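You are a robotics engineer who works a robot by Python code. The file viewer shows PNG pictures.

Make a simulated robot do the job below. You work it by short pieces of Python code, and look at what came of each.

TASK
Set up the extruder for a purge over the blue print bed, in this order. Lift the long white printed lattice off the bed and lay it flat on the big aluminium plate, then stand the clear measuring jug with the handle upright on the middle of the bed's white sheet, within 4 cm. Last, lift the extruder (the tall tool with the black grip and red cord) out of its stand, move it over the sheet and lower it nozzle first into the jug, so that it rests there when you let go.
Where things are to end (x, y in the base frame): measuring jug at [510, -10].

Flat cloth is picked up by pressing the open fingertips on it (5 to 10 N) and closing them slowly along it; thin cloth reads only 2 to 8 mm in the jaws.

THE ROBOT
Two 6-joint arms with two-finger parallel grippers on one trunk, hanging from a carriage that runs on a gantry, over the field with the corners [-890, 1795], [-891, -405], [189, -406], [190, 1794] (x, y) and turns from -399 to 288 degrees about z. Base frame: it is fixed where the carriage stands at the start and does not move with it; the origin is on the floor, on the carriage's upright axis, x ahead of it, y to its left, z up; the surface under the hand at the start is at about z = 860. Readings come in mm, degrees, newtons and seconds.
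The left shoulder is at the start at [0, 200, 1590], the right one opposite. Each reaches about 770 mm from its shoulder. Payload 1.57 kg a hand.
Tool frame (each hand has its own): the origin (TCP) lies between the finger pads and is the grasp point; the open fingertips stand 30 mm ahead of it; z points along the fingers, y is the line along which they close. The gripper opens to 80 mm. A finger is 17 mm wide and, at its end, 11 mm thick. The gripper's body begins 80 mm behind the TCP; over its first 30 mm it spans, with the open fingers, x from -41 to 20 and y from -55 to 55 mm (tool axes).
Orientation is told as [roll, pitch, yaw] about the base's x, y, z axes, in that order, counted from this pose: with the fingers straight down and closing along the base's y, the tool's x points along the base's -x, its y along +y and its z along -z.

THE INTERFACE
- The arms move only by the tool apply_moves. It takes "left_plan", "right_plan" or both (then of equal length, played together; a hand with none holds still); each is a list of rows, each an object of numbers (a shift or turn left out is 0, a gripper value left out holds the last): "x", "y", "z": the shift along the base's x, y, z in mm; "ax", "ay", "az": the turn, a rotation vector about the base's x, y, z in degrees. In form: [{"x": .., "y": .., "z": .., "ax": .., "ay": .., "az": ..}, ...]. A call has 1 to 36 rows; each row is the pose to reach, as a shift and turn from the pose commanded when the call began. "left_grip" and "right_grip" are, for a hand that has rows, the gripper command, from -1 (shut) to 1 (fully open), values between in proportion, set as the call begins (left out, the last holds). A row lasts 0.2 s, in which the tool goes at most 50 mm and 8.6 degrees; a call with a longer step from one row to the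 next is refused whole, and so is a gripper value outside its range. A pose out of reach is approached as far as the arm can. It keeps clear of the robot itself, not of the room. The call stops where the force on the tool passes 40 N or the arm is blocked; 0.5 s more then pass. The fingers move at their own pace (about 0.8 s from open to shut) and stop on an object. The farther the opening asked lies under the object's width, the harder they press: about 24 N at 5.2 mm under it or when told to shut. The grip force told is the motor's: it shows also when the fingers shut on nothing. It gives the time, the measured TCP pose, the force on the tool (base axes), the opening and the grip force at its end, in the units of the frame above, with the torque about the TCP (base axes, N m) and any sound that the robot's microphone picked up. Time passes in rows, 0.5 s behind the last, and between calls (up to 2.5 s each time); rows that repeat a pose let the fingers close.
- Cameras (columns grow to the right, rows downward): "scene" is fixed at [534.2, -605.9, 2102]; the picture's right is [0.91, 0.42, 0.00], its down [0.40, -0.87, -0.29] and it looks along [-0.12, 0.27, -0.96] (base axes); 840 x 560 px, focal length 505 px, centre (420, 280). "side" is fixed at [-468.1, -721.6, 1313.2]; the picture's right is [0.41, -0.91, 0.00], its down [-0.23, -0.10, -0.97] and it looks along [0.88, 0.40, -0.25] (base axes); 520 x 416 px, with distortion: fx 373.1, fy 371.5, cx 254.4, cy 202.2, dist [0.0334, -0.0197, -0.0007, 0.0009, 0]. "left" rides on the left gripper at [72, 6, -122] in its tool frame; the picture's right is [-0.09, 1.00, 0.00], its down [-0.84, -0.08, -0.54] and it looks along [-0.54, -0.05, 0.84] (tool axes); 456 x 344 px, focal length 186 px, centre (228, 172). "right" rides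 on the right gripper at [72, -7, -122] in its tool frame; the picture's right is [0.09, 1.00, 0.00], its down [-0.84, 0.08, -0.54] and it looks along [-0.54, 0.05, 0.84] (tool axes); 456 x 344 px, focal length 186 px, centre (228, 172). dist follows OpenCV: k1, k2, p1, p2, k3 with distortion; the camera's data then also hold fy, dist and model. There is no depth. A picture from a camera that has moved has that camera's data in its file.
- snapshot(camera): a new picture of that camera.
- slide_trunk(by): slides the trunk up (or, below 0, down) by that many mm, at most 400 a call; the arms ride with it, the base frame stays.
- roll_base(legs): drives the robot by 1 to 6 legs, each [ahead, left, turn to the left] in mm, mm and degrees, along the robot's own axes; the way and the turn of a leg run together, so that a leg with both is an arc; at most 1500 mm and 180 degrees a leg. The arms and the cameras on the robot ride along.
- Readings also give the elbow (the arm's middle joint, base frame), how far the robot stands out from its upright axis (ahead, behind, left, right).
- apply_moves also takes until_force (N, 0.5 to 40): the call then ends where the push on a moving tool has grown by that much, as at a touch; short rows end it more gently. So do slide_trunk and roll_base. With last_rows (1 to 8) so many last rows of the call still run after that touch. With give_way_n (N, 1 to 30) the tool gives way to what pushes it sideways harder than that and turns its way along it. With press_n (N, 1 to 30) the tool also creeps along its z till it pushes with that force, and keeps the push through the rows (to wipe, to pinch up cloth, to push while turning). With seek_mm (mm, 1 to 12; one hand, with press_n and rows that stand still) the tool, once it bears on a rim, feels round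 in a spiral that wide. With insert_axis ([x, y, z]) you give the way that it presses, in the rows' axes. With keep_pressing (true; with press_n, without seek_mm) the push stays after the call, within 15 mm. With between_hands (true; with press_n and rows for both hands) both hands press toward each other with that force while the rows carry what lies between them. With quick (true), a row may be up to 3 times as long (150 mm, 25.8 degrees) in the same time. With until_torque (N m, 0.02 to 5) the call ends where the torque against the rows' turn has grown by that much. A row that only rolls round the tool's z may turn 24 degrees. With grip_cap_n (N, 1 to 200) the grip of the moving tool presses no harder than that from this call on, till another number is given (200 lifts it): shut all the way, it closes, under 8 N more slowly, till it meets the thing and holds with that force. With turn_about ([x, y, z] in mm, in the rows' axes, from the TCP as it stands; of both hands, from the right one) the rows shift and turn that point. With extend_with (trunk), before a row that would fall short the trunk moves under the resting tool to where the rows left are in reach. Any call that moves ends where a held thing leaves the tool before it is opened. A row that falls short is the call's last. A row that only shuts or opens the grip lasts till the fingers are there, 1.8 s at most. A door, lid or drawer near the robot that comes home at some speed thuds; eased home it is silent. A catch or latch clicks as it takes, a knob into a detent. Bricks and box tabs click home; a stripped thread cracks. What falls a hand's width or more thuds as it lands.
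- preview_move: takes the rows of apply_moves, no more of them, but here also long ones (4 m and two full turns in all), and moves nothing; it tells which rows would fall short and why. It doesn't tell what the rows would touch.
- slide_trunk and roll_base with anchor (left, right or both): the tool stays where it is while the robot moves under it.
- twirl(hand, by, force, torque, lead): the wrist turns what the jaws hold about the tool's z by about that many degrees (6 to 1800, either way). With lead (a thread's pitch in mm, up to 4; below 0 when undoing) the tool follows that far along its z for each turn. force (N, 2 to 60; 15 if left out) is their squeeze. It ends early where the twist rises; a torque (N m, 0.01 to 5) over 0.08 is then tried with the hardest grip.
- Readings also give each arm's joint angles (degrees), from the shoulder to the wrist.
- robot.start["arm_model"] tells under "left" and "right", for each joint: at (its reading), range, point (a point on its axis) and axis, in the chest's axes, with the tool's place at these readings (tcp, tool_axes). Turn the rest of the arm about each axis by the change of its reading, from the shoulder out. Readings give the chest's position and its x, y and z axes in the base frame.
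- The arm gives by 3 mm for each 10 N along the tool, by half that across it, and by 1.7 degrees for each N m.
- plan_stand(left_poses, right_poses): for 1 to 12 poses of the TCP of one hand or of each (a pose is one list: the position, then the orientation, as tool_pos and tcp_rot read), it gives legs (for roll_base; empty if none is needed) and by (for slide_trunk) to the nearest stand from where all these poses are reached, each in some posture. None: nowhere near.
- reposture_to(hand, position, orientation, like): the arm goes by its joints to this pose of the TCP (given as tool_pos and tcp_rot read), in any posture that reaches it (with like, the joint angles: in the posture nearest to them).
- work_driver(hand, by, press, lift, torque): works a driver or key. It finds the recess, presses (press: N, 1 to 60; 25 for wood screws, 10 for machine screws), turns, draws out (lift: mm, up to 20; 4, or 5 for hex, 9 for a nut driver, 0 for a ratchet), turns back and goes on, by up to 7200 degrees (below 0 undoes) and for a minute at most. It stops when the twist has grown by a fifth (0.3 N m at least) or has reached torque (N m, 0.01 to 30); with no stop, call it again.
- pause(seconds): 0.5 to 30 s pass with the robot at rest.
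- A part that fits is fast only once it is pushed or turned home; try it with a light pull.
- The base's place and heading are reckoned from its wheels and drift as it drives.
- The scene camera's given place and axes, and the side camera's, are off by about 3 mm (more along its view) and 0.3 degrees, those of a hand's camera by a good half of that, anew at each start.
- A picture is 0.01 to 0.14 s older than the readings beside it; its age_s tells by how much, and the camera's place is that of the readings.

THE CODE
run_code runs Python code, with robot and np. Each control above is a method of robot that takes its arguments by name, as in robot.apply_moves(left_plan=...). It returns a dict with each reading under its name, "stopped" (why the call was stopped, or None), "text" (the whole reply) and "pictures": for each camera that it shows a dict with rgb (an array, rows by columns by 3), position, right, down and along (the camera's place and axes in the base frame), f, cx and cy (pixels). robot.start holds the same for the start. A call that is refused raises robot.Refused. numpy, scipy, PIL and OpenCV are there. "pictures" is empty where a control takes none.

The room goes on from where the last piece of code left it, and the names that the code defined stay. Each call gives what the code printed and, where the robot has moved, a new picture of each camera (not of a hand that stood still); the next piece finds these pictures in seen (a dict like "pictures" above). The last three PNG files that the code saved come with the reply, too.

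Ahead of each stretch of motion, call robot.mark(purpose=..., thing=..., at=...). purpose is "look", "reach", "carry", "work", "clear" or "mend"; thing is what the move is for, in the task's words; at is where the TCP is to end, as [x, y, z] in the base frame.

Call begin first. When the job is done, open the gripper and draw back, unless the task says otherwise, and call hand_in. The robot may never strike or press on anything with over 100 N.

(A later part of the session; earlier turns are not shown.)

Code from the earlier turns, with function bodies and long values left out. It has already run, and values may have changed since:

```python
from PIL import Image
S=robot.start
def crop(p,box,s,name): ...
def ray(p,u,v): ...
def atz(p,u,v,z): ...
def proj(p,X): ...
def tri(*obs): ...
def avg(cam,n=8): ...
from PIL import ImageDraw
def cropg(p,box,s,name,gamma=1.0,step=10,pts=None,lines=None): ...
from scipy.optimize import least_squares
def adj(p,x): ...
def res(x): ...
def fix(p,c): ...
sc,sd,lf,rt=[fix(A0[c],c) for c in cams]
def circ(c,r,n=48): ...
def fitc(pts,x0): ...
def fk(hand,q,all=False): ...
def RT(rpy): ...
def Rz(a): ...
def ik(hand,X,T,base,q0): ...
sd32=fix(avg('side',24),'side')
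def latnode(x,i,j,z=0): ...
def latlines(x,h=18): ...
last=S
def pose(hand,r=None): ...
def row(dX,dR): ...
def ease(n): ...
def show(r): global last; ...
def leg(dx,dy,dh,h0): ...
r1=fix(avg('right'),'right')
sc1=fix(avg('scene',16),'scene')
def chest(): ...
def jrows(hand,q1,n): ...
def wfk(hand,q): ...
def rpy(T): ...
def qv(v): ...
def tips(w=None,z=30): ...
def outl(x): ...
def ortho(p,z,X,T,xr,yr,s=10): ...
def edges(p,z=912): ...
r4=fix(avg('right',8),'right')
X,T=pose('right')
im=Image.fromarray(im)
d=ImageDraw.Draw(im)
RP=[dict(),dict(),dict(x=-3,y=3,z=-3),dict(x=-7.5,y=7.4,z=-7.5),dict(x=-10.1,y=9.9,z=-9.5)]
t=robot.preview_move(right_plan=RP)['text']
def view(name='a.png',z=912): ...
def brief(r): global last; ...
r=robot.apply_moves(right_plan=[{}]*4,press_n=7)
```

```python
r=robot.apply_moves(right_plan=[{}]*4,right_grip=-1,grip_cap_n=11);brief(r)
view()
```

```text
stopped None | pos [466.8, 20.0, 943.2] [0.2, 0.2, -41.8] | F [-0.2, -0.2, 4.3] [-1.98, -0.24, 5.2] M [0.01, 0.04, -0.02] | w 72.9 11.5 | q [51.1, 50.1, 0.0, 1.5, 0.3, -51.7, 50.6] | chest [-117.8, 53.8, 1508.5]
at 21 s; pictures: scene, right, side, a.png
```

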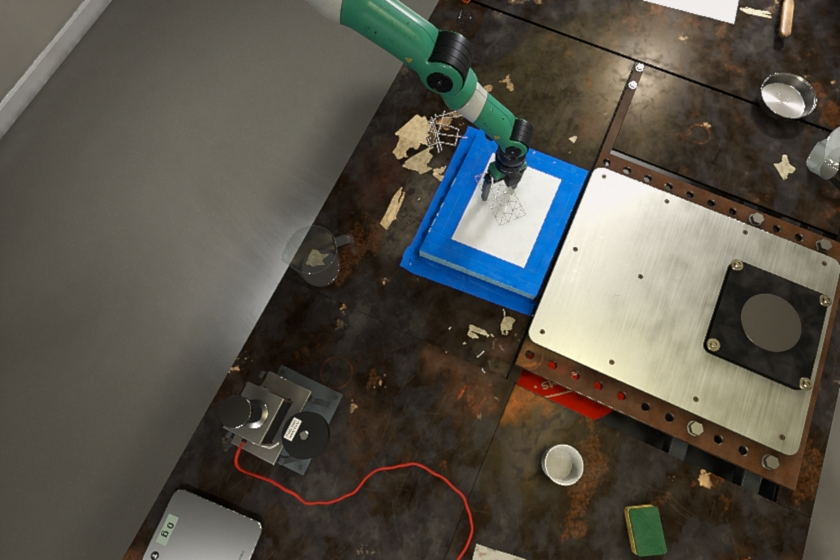

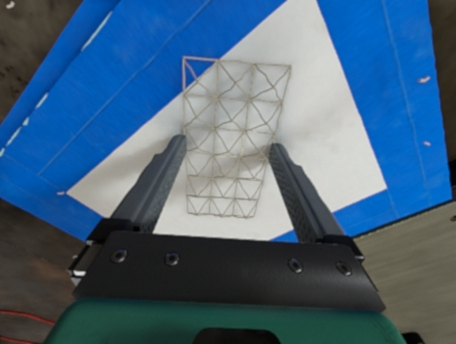

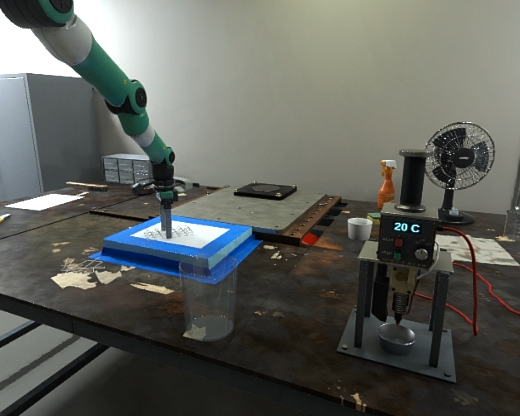

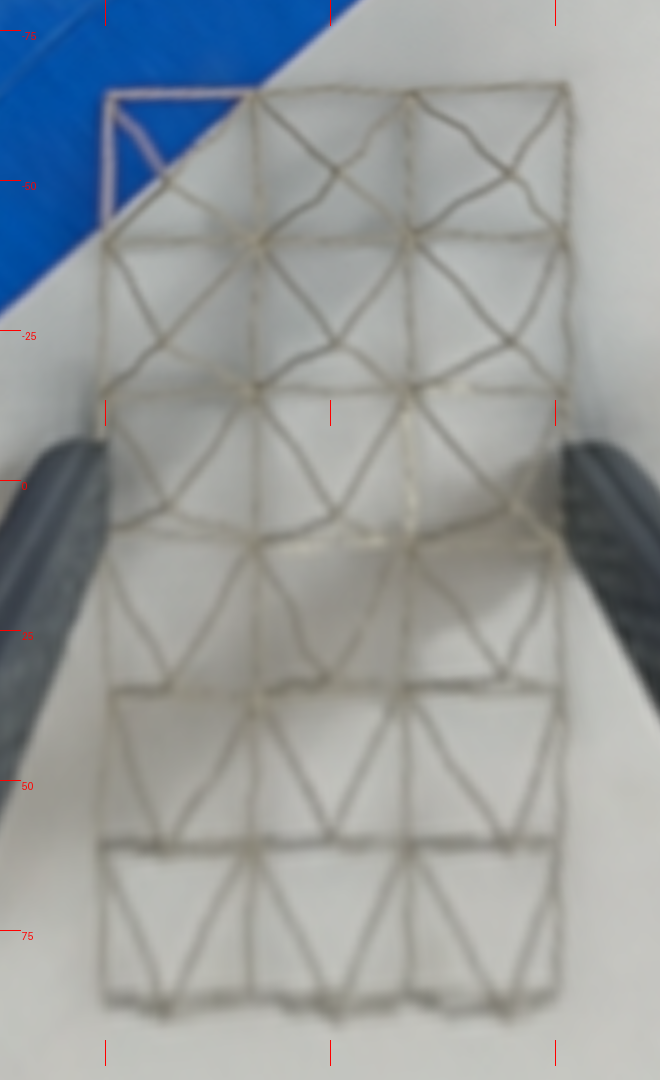

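```python
def shoulder():
    return np.array(last['chest position'])+Rz(chest())@np.array([0,-199.6,0])
print([atz(sc,*q,911.5).round(1) for q in [(479.5,128),(588,170)]],[atz(r1,*q,911.5).round(1) for q in [(258,113),(62,198)]])
X,T=pose('right');sh=shoulder();d=(X-sh)[:2];r0=np.linalg.norm(d);a0=np.arctan2(d[1],d[0]);a1=np.arcsin((168-sh[1])/(r0+1));print(sh,r0,np.degrees([a0,a1]))
RP=[]
for k,s in enumerate(ease(14)):
    a=a0+s*(a1-a0);rr_=r0+min(1,(k+1)/2)*1.0
    RP.append(row(np.r_[sh[:2]+rr_*np.array([np.cos(a),np.sin(a)])-X[:2],0],Rz(-48*s)))
t=robot.preview_move(right_plan=RP)['text'];print(t,RP[-1])
if t.startswith('every'):
    robot.mark(purpose='mend',thing='long white printed lattice',at=[413,168,943])
    r=robot.apply_moves(right_plan=RP,grip_cap_n=9);brief(r);view()
```

```text
[array([349.7, 176.8, 911.5]), array([658.6, 178.9, 911.5])] [array([350.6, 182.5, 911.5]), array([656.3, 179.8, 911.5])]
[  55.19756075  -45.75904767 1508.5       ] 416.8222886835489 [ 9.0770644  30.77064972]
every row is in reach {'x': -52.600302121196535, 'y': 148.0, 'z': 0.0, 'ax': 0.0, 'ay': 0.0, 'az': -48.0}
stopped stopped in row 5 (right hand): the force on the tool passed its limit at 57 N (the readings are from after the stop); the commanded pose is now the measured one | pos [465.1, 44.3, 946.3] [-0.9, -0.2, -49.4] | F [-0.9, -2.4, 7.2] None M [-0.08, 0.07, 0.01] | w 66.7 9.8 | q [47.3, 50.0, 0.0, 3.3, -0.7, -54.0, 62.6] | chest [-117.9, 53.6, 1508.5]
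>> stops so far: 1, the hardest at 57 N
>> stopped in row 5 (right hand): the force on the tool passed its limit at 57 N (the readings are from after the stop); the commanded pose is now the measured one
at 22 s; hardest force stop 57 N; pictures: scene, right, side, a.png
```

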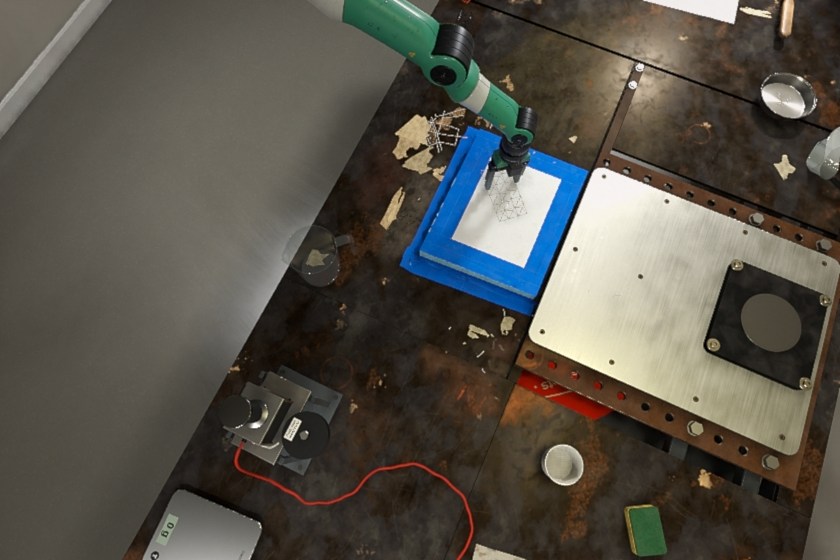

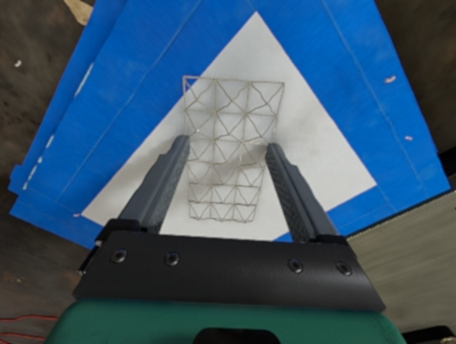

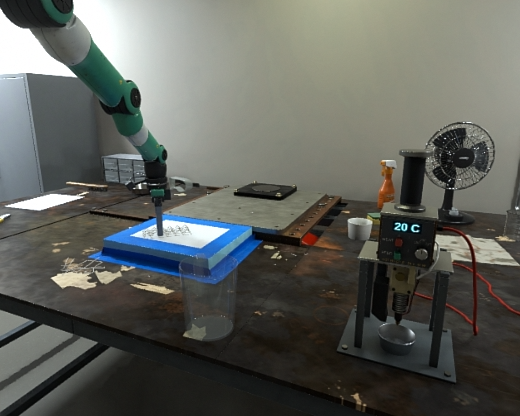

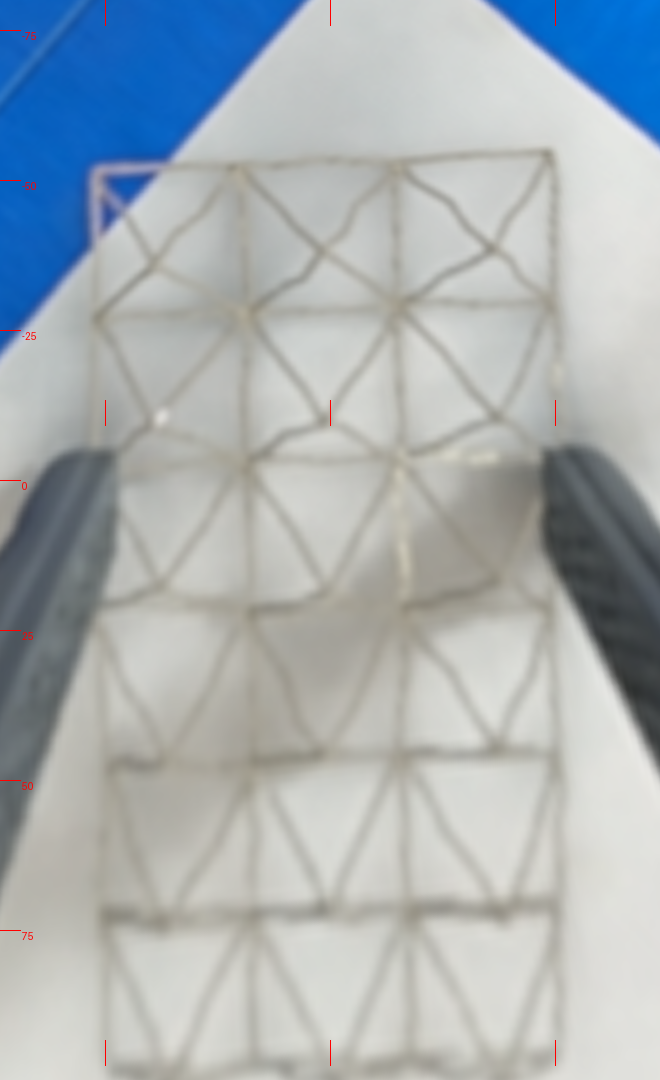

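```python
robot.mark(purpose='mend',thing='long white printed lattice',at=[536,-38,949])
r=robot.apply_moves(right_plan=[{}],right_grip=1);brief(r)
if r['right_tool_pos'][2]<948:
    r=robot.slide_trunk(by=949.5-r['right_tool_pos'][2]);brief(r)
r5=fix(avg('right',6),'right')
cropg(r5,(160,60,310,235),6,'a.png',1.0)
```

```text
stopped None | pos [467.0, 44.5, 946.7] [-0.9, -0.2, -49.4] | F [0.3, 1.0, 0.2] [-0.27, -0.24, 0.82] M [-0.01, 0.0, -0.01] | w 80.0 0.1 | q [47.3, 49.3, 0.0, 5.1, -0.7, -55.1, 62.5] | chest [-118.0, 53.8, 1508.6]
>> stops so far: 1, the hardest at 57 N
stopped None | pos [467.7, 45.9, 950.5] [-0.9, -0.2, -49.4] | F [0.0, -0.6, -0.4] None M [0.03, -0.02, 0.02] | w 80.0 0.1 | q [47.3, 51.3, 0.0, 1.1, -0.7, -53.1, 62.5] | chest [-118.0, 53.8, 1508.6]
>> stops so far: 1, the hardest at 57 N
at 25 s; pictures: scene, right, side, a.png
```

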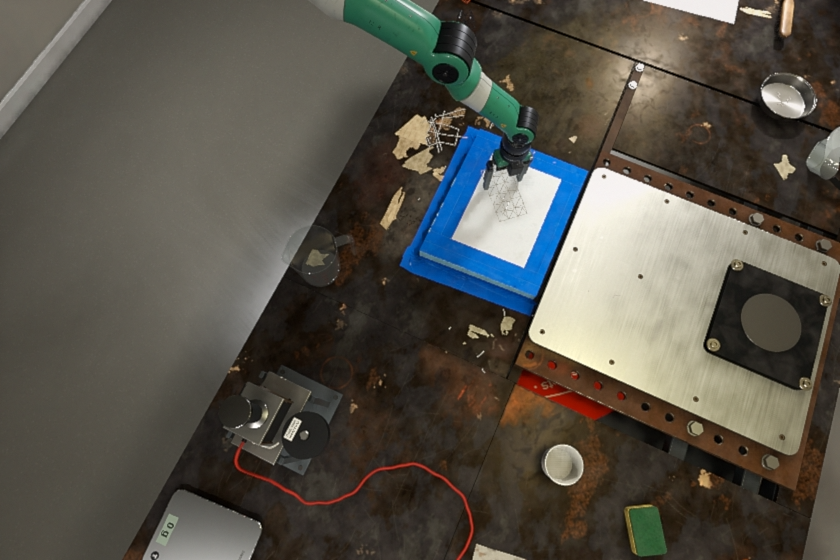

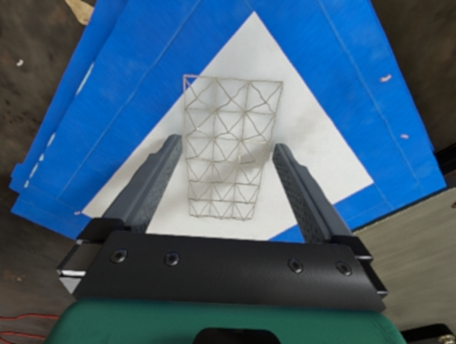

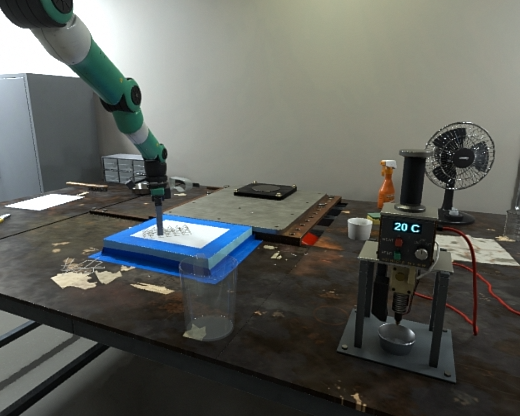

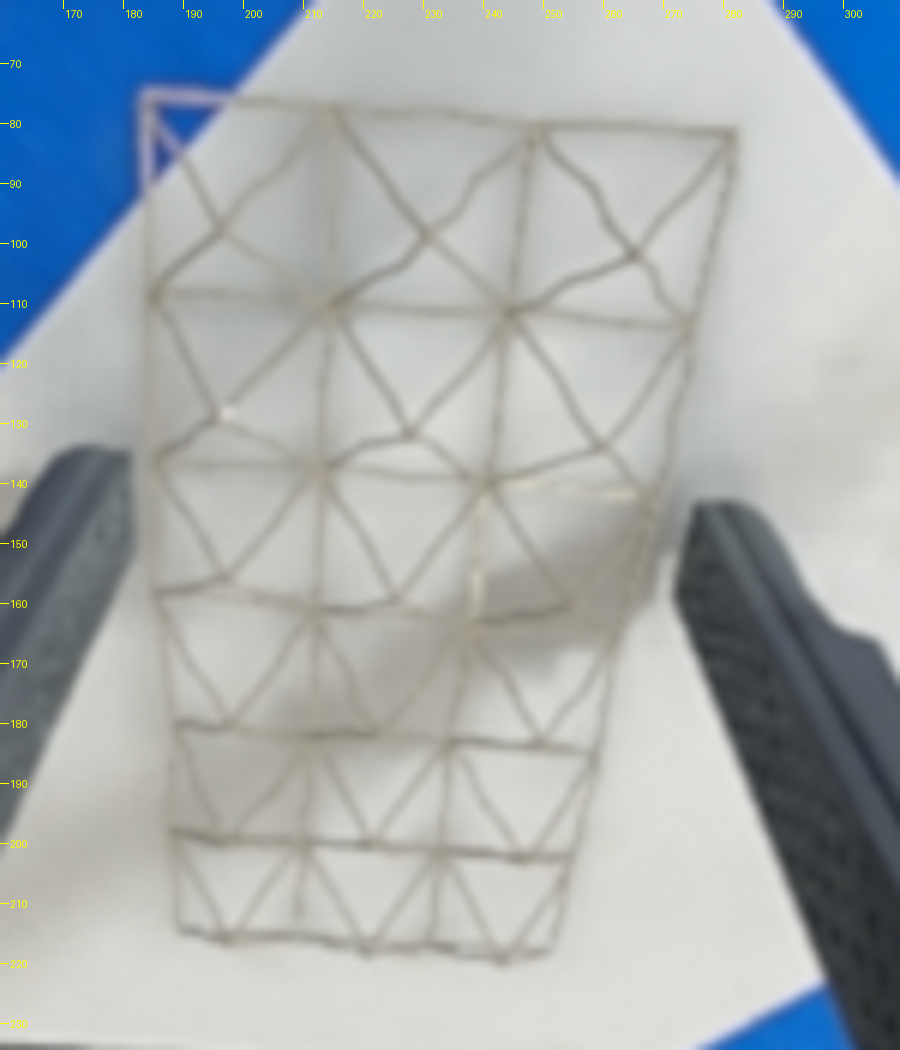

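```python
def latpose(p,cs,z=912.3):
    C=np.array([atz(p,*q,z) for q in cs]);c=C.mean(0);u=(C[2]+C[3]-C[0]-C[1])/2
    print('centre',c.round(1),'len',np.linalg.norm(u).round(1),'w',np.linalg.norm(C[1]-C[0]).round(1),np.linalg.norm(C[3]-C[2]).round(1),'ang',np.degrees(np.arctan2(u[1],u[0])).round(1))
    return c,u/np.linalg.norm(u)
c,u=latpose(r5,[(183.5,75),(282,81.5),(189,214.7),(251.5,218)])
X,T=pose('right');tip=X+30*T[:,2];g=c+87*u;d=g-tip;print(d)
r=robot.roll_base(legs=[leg(d[0],d[1],0,chest())],until_force=8);brief(r)
```

```text
centre [480.4  27.8 912.3] len 150.7 w 75.8 75.6 ang -48.9
[ 70.16056901 -83.30034964  -8.20388377]
stopped None | pos [536.4, -36.9, 949.6] [-0.9, -0.2, -49.3] | F [0.7, 0.4, -0.8] None M [0.03, 0.02, 0.02] | w 80.0 0.1 | q [47.3, 51.3, 0.0, 1.1, -0.7, -53.1, 62.5] | chest [-47.2, -29.9, 1508.1]
>> stops so far: 1, the hardest at 57 N
at 28 s; pictures: scene, right, left, side
```

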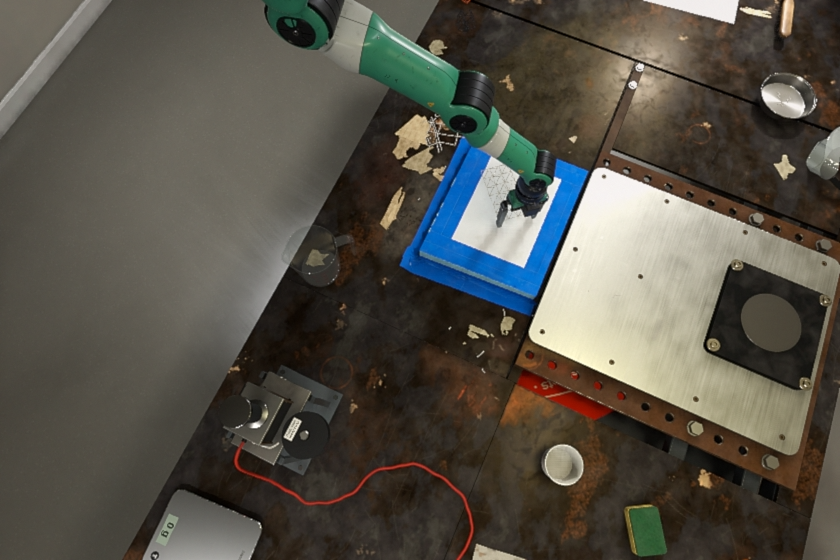

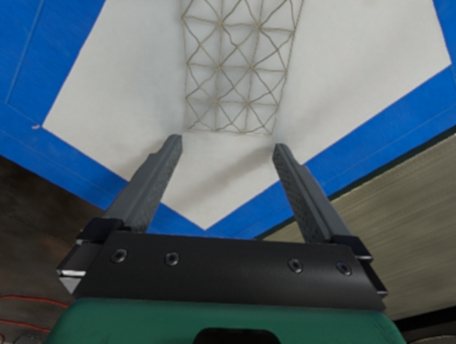

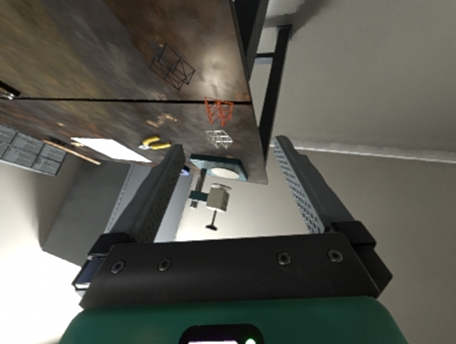

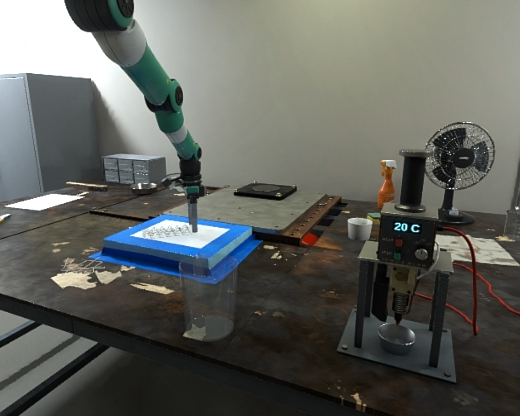

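```python
robot.mark(purpose='mend',thing='long white printed lattice',at=[432,84,950])
r=robot.apply_moves(right_plan=[{}],right_grip=0.0);brief(r)
e=np.array([-130.4,151.7])/200.04
r=robot.roll_base(legs=[leg(160*e[0],160*e[1],0,chest())],until_force=8);brief(r)
sc2=fix(avg('scene',6),'scene');cropg(sc2,(430,90,550,210),8,'a.png',0.9)
```

```text
stopped None | pos [536.6, -37.0, 949.5] [-0.9, -0.2, -49.3] | F [0.0, 0.3, 0.1] [-0.05, -0.08, 0.01] M [-0.03, 0.01, 0.0] | w 40.0 0.1 | q [47.3, 51.2, 0.0, 1.2, -0.7, -53.2, 62.5] | chest [-47.0, -30.0, 1508.1]
>> stops so far: 1, the hardest at 57 N
stopped None | pos [434.4, 83.2, 950.7] [-0.9, -0.2, -49.3] | F [-1.4, -0.1, 0.2] None M [-0.05, 0.06, 0.0] | w 40.0 0.1 | q [47.3, 51.3, 0.0, 1.2, -0.7, -53.1, 62.5] | chest [-150.2, 90.2, 1508.9]
>> stops so far: 1, the hardest at 57 N
at 39 s; pictures: scene, right, left, side, a.png
```

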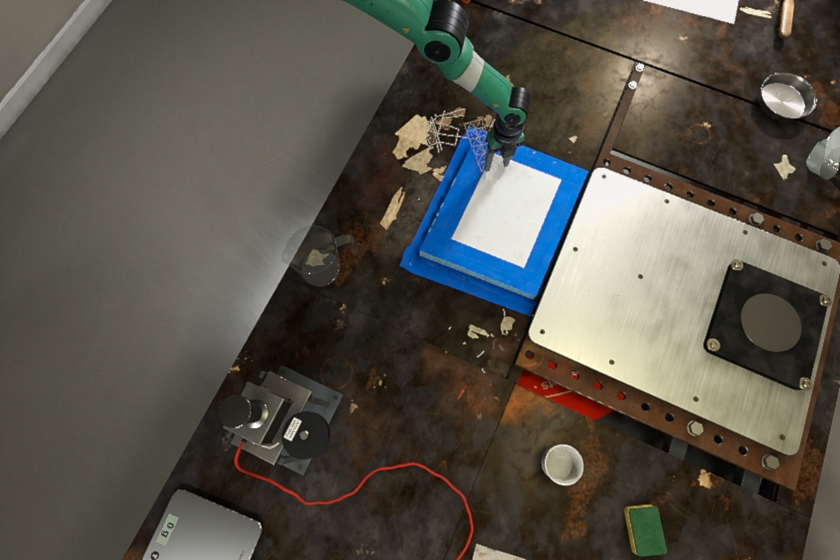

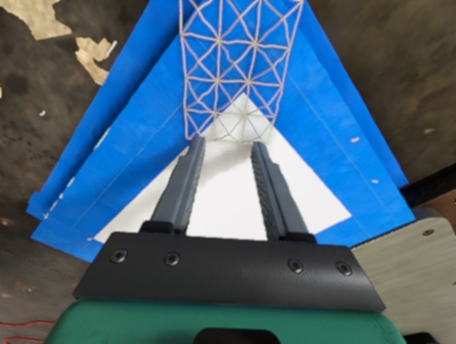

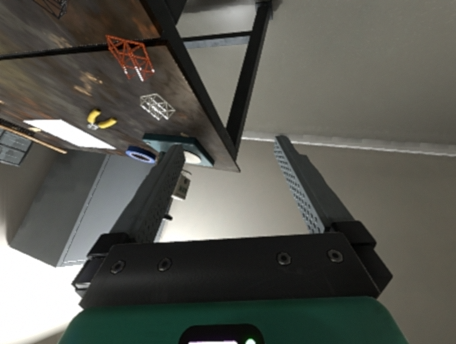

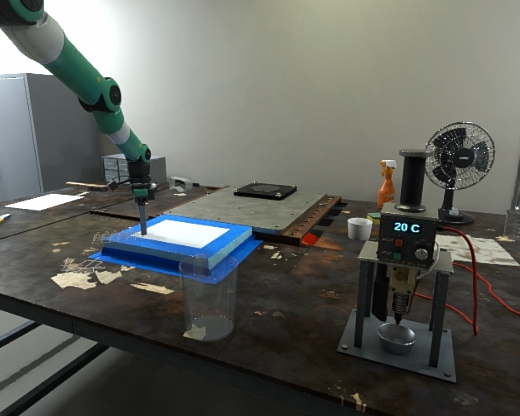

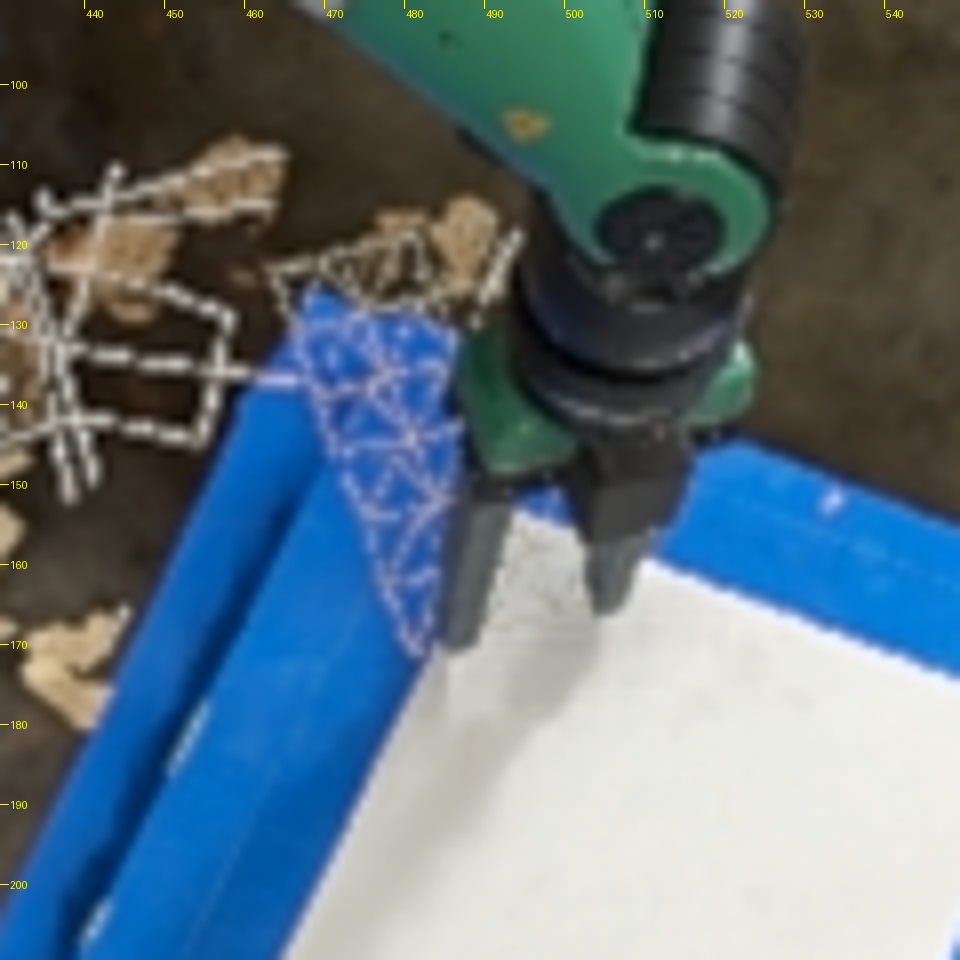

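```python
robot.mark(purpose='reach',thing='long white printed lattice',at=[361,168,937])
r=robot.apply_moves(right_plan=[{}],right_grip=1);brief(r)
def view(name='a.png',z=912,xr=(-80,100),g=1.0):
    r4=fix(avg('right',6),'right')
    X,T=pose('right');X=X+30*T[:,2];im,xs,ys=ortho(r4,z,X,T,xr,(-70,70),6)
    im=Image.fromarray((255*(im/255.)**g).astype(np.uint8));d=ImageDraw.Draw(im)
    for x in range(-200,201,25): d.line([(0,(x-xr[0])*6),(20,(x-xr[0])*6)],fill='red');d.text((22,(x-xr[0])*6),str(x),fill='red')
    for y in (-37.5,0,37.5):
        for v0 in range(0,im.height,120): d.line([((y+70)*6,v0),((y+70)*6,v0+15)],fill='red')
    im.save(name);return r4
r6=view(xr=(-110,30))
```

```text
stopped None | pos [434.1, 82.8, 950.5] [-0.9, -0.2, -49.3] | F [0.1, -0.1, 0.1] [0.06, -0.07, -0.03] M [0.03, 0.0, -0.02] | w 79.8 0.1 | q [47.3, 51.2, 0.0, 1.4, -0.7, -53.3, 62.5] | chest [-150.3, 89.8, 1509.0]
>> stops so far: 1, the hardest at 57 N
at 40 s; pictures: scene, right, side, a.png
```

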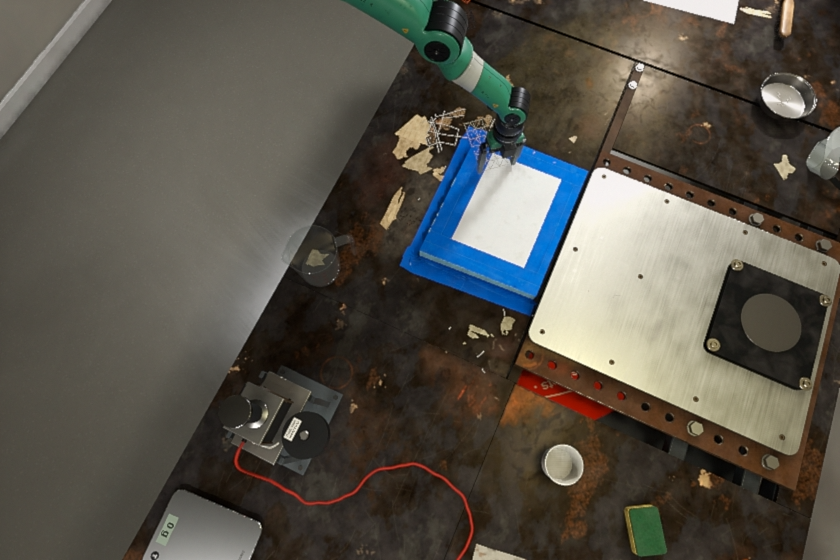

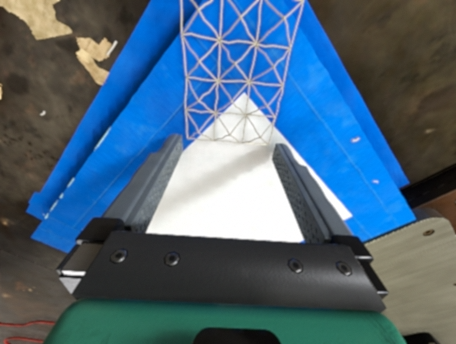

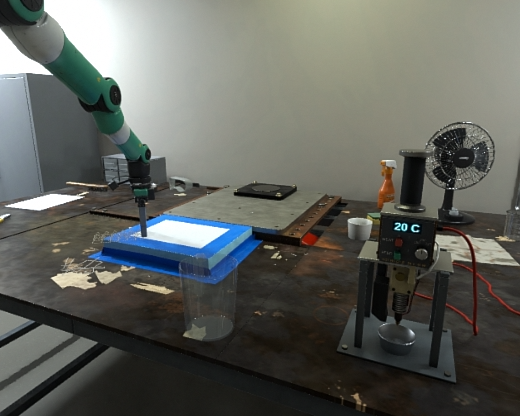

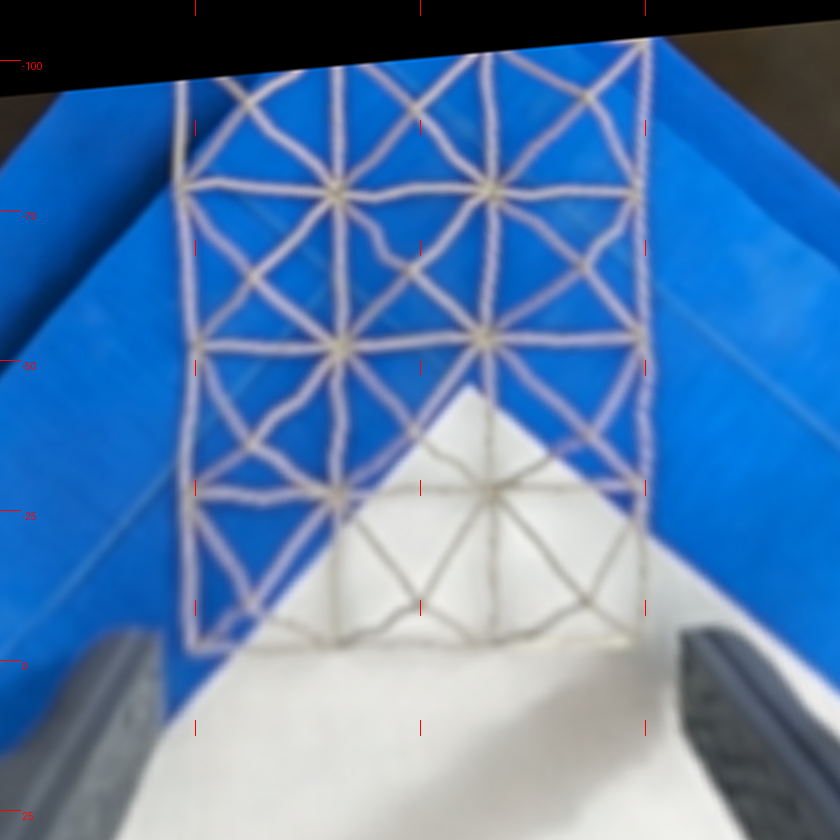

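```python
d=Rz(-49.3)@np.array([-112,-1.6,0])
r=robot.roll_base(legs=[leg(d[0],d[1],0,chest())]);brief(r)
r6=view(xr=(-60,100))
```

```text
stopped None | pos [359.5, 168.3, 950.2] [-0.9, -0.2, -49.1] | F [0.5, 0.4, -0.6] None M [-0.03, 0.04, 0.0] | w 79.8 0.1 | q [47.3, 51.2, 0.0, 1.4, -0.7, -53.2, 62.5] | chest [-224.3, 173.0, 1508.1]
>> stops so far: 1, the hardest at 57 N
at 41 s; pictures: scene, right, left, side, a.png
```

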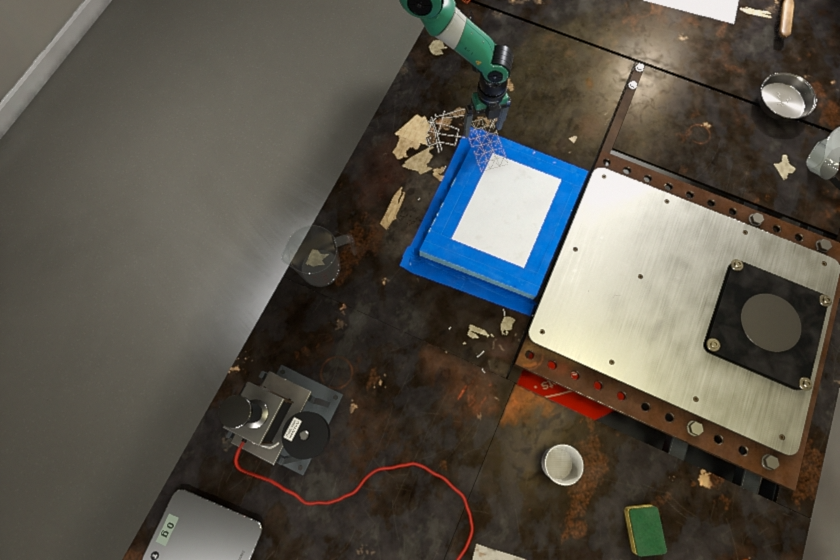

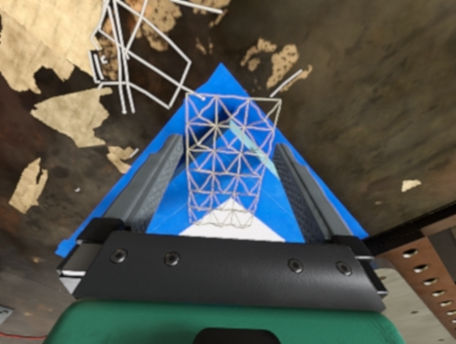

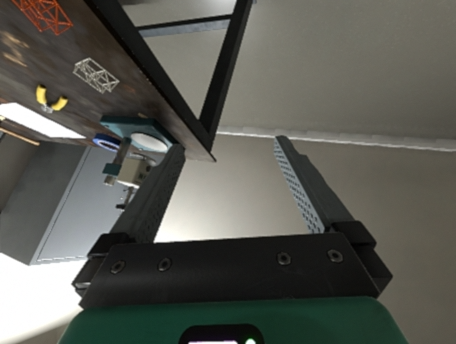

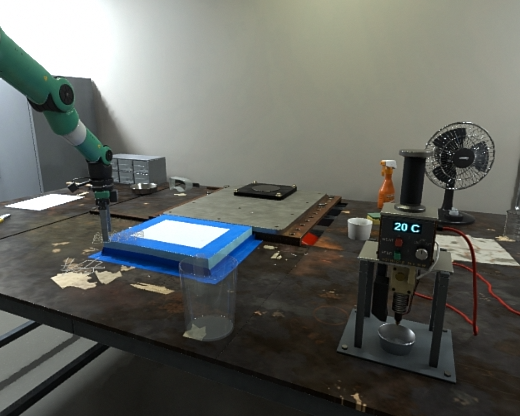

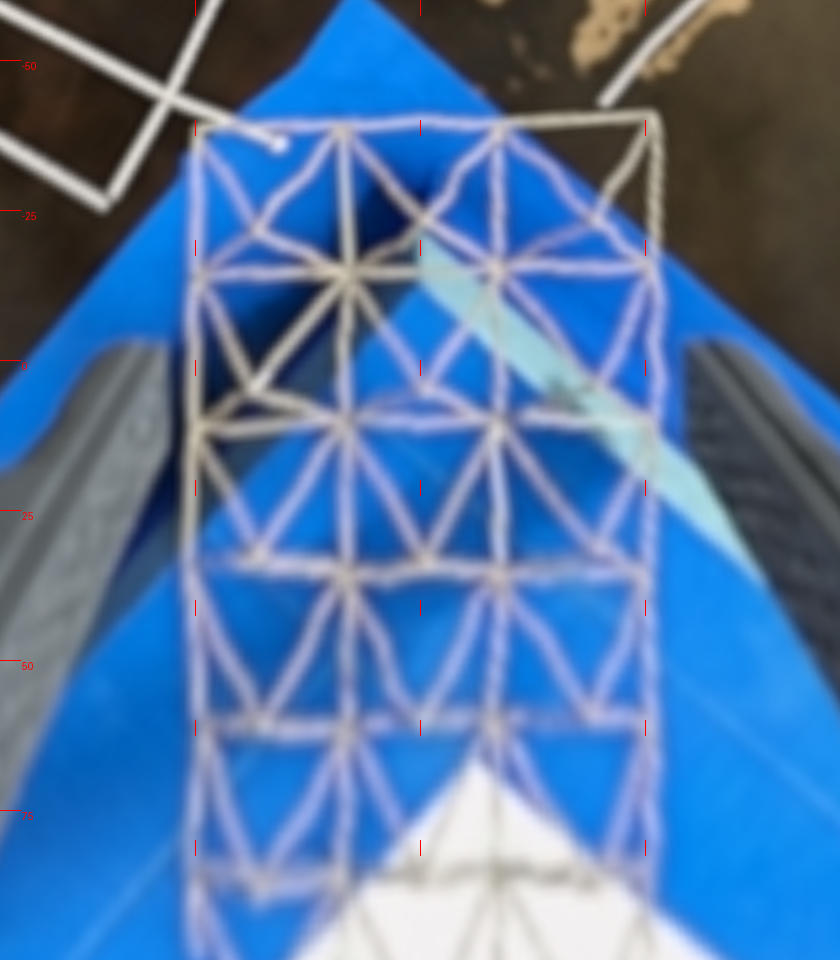

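```python
r=robot.slide_trunk(by=-14,until_force=6);brief(r)
if r['stopped'] is None:
    r=robot.apply_moves(right_plan=[{}]*5,right_grip=-1,grip_cap_n=9);brief(r)
r6=view(xr=(-60,100))
```

```text
stopped None | pos [361.2, 167.8, 936.4] [-0.9, -0.2, -49.1] | F [-0.7, -0.6, 0.2] None M [0.02, 0.03, 0.02] | w 79.8 0.0 | q [47.3, 51.1, 0.0, 1.7, -0.7, -53.4, 62.5] | chest [-223.5, 174.2, 1494.6]
>> stops so far: 1, the hardest at 57 N
stopped None | pos [360.9, 167.7, 936.0] [-0.9, -0.2, -49.1] | F [0.3, 0.2, 0.4] [-0.1, 0.01, 0.11] M [0.03, -0.01, 0.01] | w 75.3 7.2 | q [47.3, 50.9, 0.0, 1.9, -0.7, -53.5, 62.5] | chest [-223.5, 174.2, 1494.7]
>> stops so far: 1, the hardest at 57 N
at 44 s; pictures: scene, right, left, side, a.png
```

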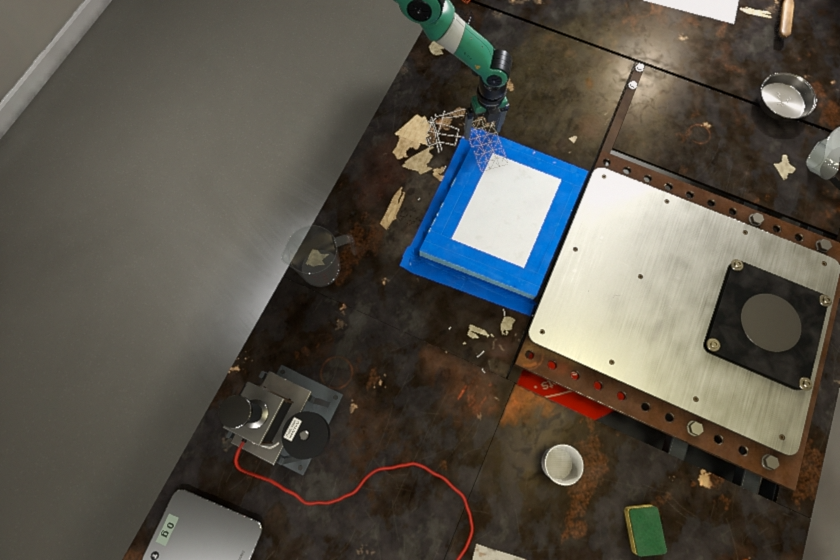

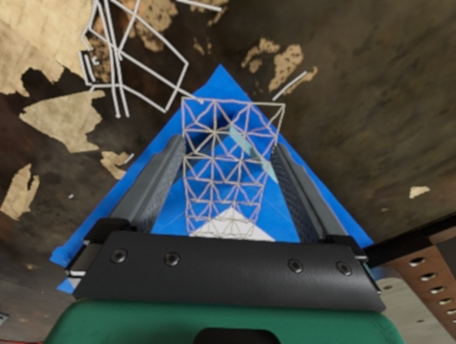

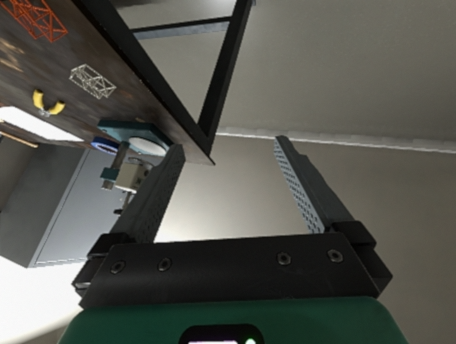

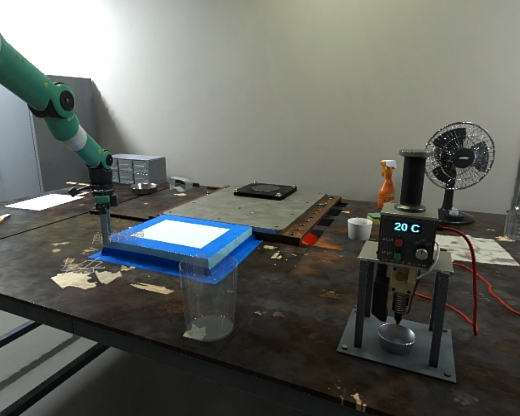

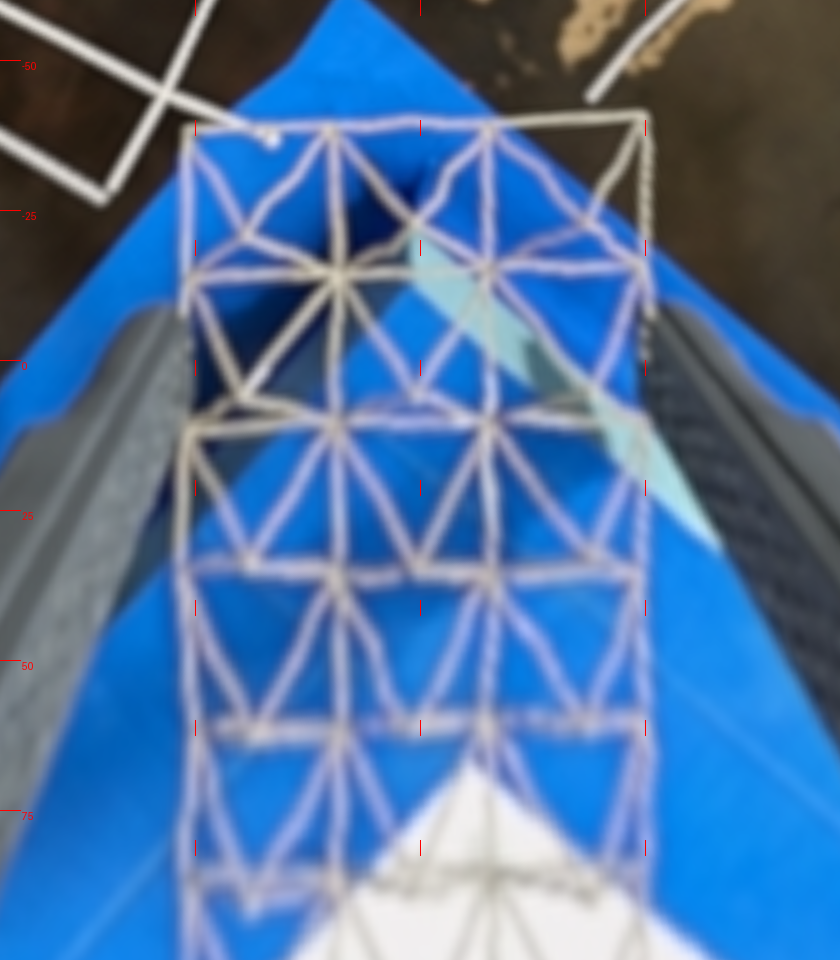

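```python
robot.mark(purpose='carry',thing='long white printed lattice',at=[768,90,939])
r=robot.slide_trunk(by=50);brief(r)
s4=fix(avg('side',8),'side');cropg(s4,(70,195,160,260),11,'b.png',1.0)
```

```text
stopped None | pos [360.2, 167.7, 985.2] [-0.9, -0.2, -49.1] | F [-0.6, -0.7, 1.0] None M [-0.03, -0.03, -0.01] | w 75.3 7.8 | q [47.3, 50.6, 0.0, 2.8, -0.7, -54.0, 62.5] | chest [-224.3, 174.1, 1543.7]
>> stops so far: 1, the hardest at 57 N
at 46 s; pictures: scene, right, left, side, b.png
```

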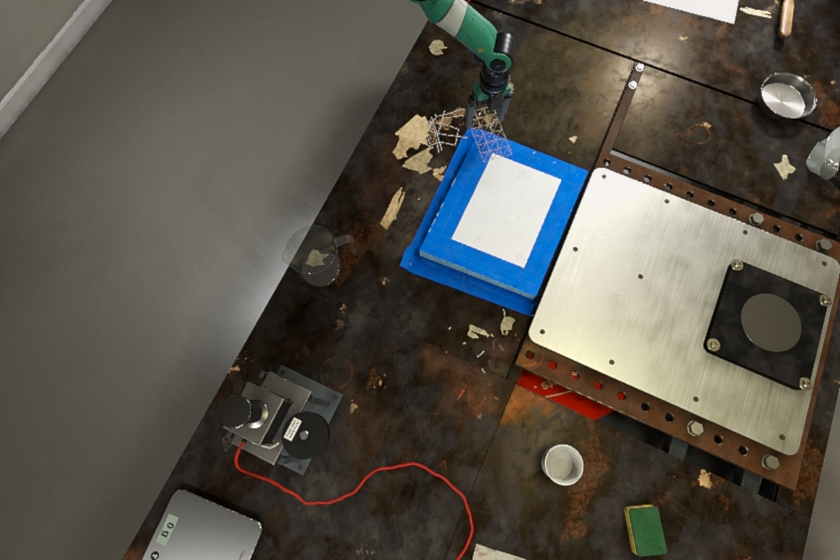

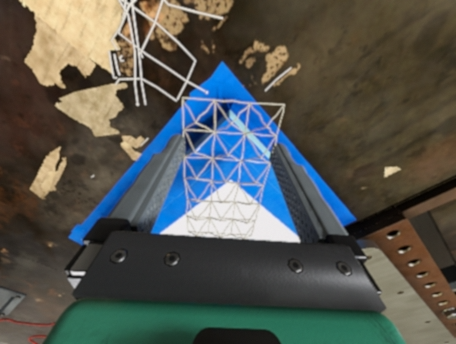

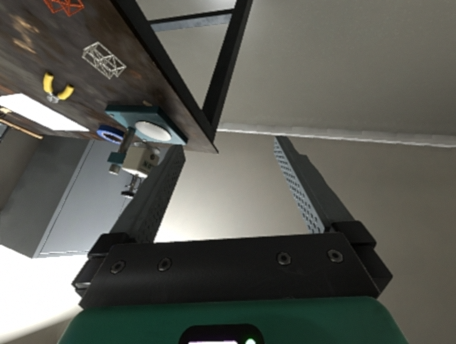

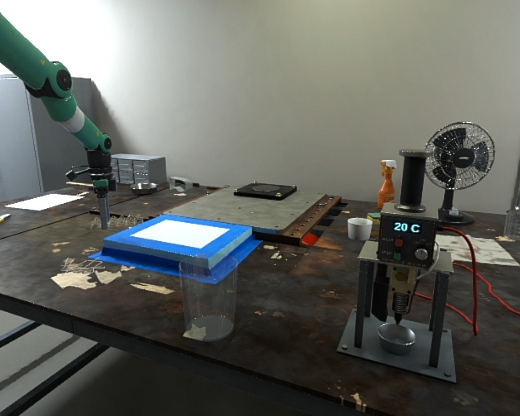

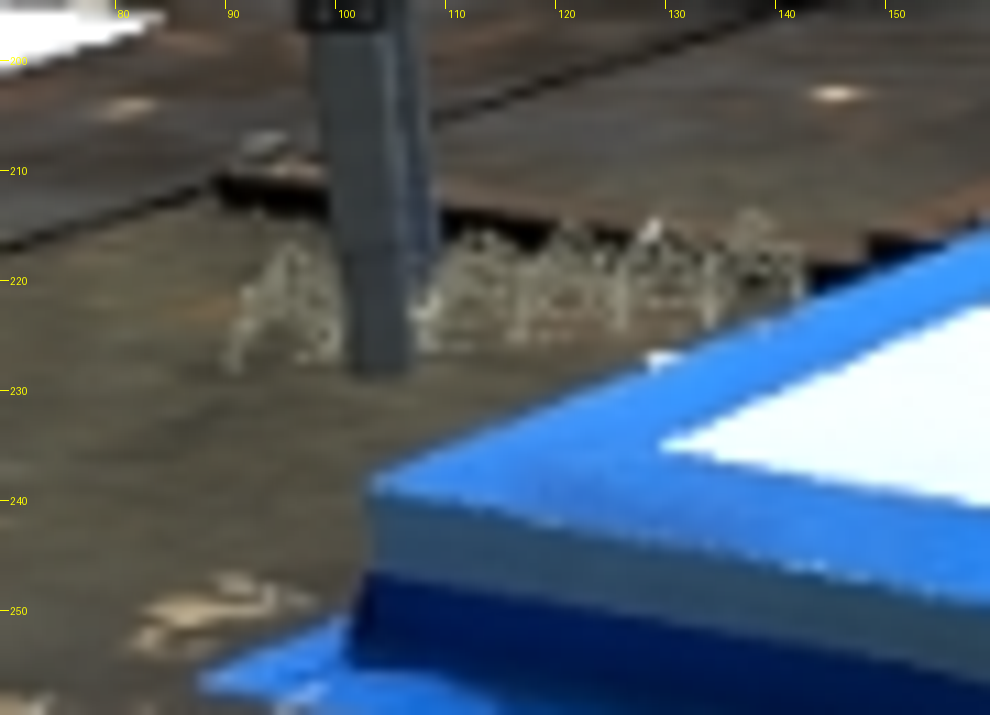

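```python
lq=fix(seen['left'],'left')
ob=[atz(lq,*q,860).round() for q in [(107,122),(190,150),(105,70),(65,10)]];print(ob,last['left_tool_pos'])
if min(ob[0][1],ob[1][1])>790:
    r=robot.roll_base(legs=[leg(408,-110,0,chest())]);brief(r)
```

```text
[array([413., 981., 860.]), array([ 166., 1147.,  860.]), array([183., 773., 860.]), array([142., 667., 860.])] [-163.4, 684.1, 1063.4]
stopped None | pos [770.4, 57.4, 985.8] [-0.8, -0.4, -48.8] | F [0.2, -0.2, -0.6] None M [0.01, 0.02, 0.0] | w 75.3 7.2 | q [47.3, 51.1, 0.0, 1.6, -0.8, -53.3, 62.6] | chest [186.5, 62.9, 1544.1]
>> stops so far: 1, the hardest at 57 N
at 49 s; pictures: scene, right, left, side
```

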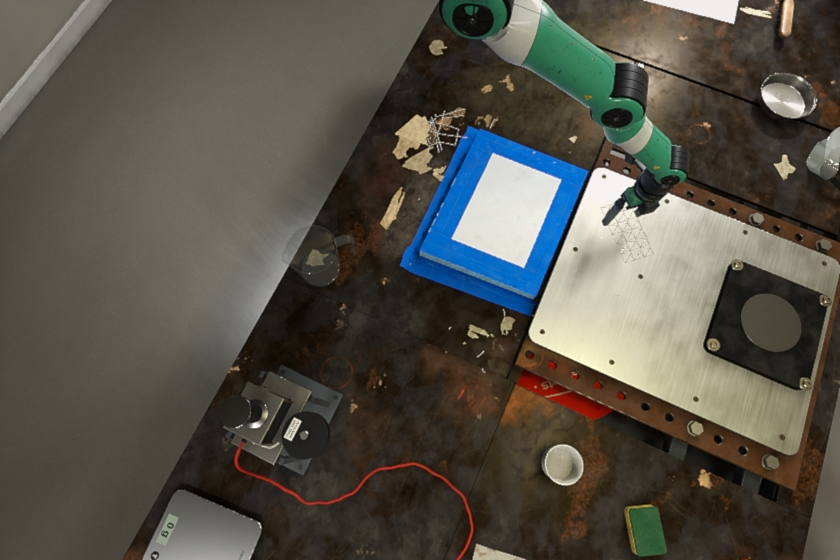

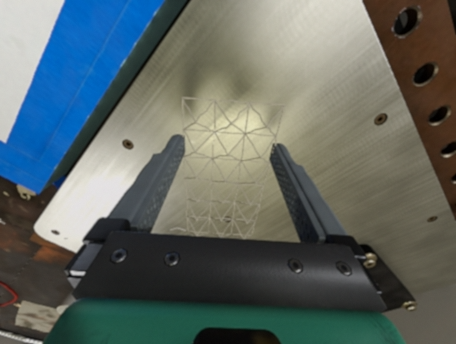

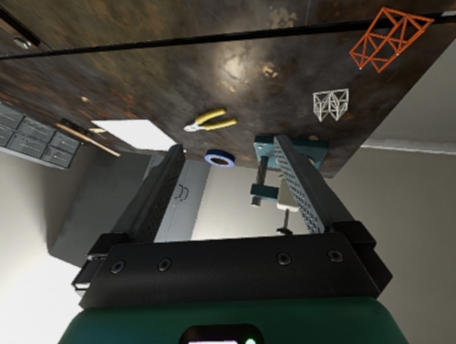

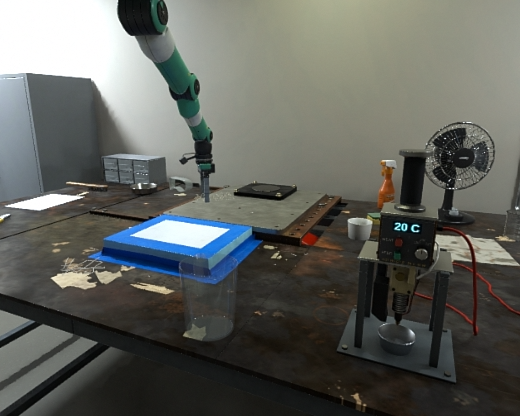

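```python
robot.mark(purpose='carry',thing='long white printed lattice',at=[770,57,939])
r=robot.slide_trunk(by=-47,until_force=4);brief(r)
if r['right_tool_pos'][2]<943:
    robot.mark(purpose='clear',thing='long white printed lattice',at=[770,57,1020])
    r=robot.apply_moves(right_plan=[{}],right_grip=1);brief(r)
JC=np.array([131.8,-345.2]);
for nm,a,b in [('top outer L',(346,234),(196,253.5)),('top outer R',(348.5,242.5),(204.5,253.5)),('tip R',(354.5,255.5),(203,296)),('tip mid',(353.7,251.5),(199,295.5))]:
    Q,e=tri((sc1,*a),(sd32,*b));d=Q[:2]-JC;print(nm,Q,e,'r',np.linalg.norm(d).round(1),'az',np.degrees(np.arctan2(d[1],d[0])).round(1))
for q in [(335,237),(344,234.2),(337.5,246.5),(347,243),(350,234.5),(353,240),(281,258)]:
    d=atz(sc1,*q,992)[:2]-JC;print(q,(Rz(-44)[:2,:2]@d).round(1))
```

```text
stopped None | pos [770.7, 56.8, 938.0] [-0.8, -0.3, -48.8] | F [-0.6, -0.3, -0.5] None M [0.01, -0.01, 0.0] | w 75.3 7.1 | q [47.3, 50.8, 0.0, 2.1, -0.8, -53.5, 62.6] | chest [186.6, 63.3, 1498.4]
>> stops so far: 1, the hardest at 57 N
stopped None | pos [770.9, 56.9, 938.0] [-0.8, -0.3, -48.8] | F [0.6, 0.7, -0.7] [0.03, -0.12, 0.22] M [0.03, 0.01, 0.01] | w 79.9 0.1 | q [47.3, 50.8, 0.0, 2.1, -0.7, -53.5, 62.5] | chest [186.7, 63.3, 1498.4]
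>> stops so far: 1, the hardest at 57 N
top outer L [ 189.7 -276.4  996.3] [1.8, 1.8] r 89.9 az 49.9
top outer R [ 203.3 -291.2  993.2] [0.8, 0.8] r 89.6 az 37.1
tip R [ 201.1 -285.1  886.6] [0.1, 0.1] r 91.7 az 40.9
tip mid [ 195.3 -277.4  889.2] [0.5, 0.5] r 92.9 az 46.9
(335, 237) [63.2 14.3]
(344, 234.2) [85.3 14.1]
(337.5, 246.5) [ 62.  -10.5]
(347, 243) [85.5 -9.5]
(350, 234.5) [98.4  8.7]
(353, 240) [101.   -6.9]
(281, 258) [-70.3   5.5]
at 53 s; pictures: scene, right, left, side
```

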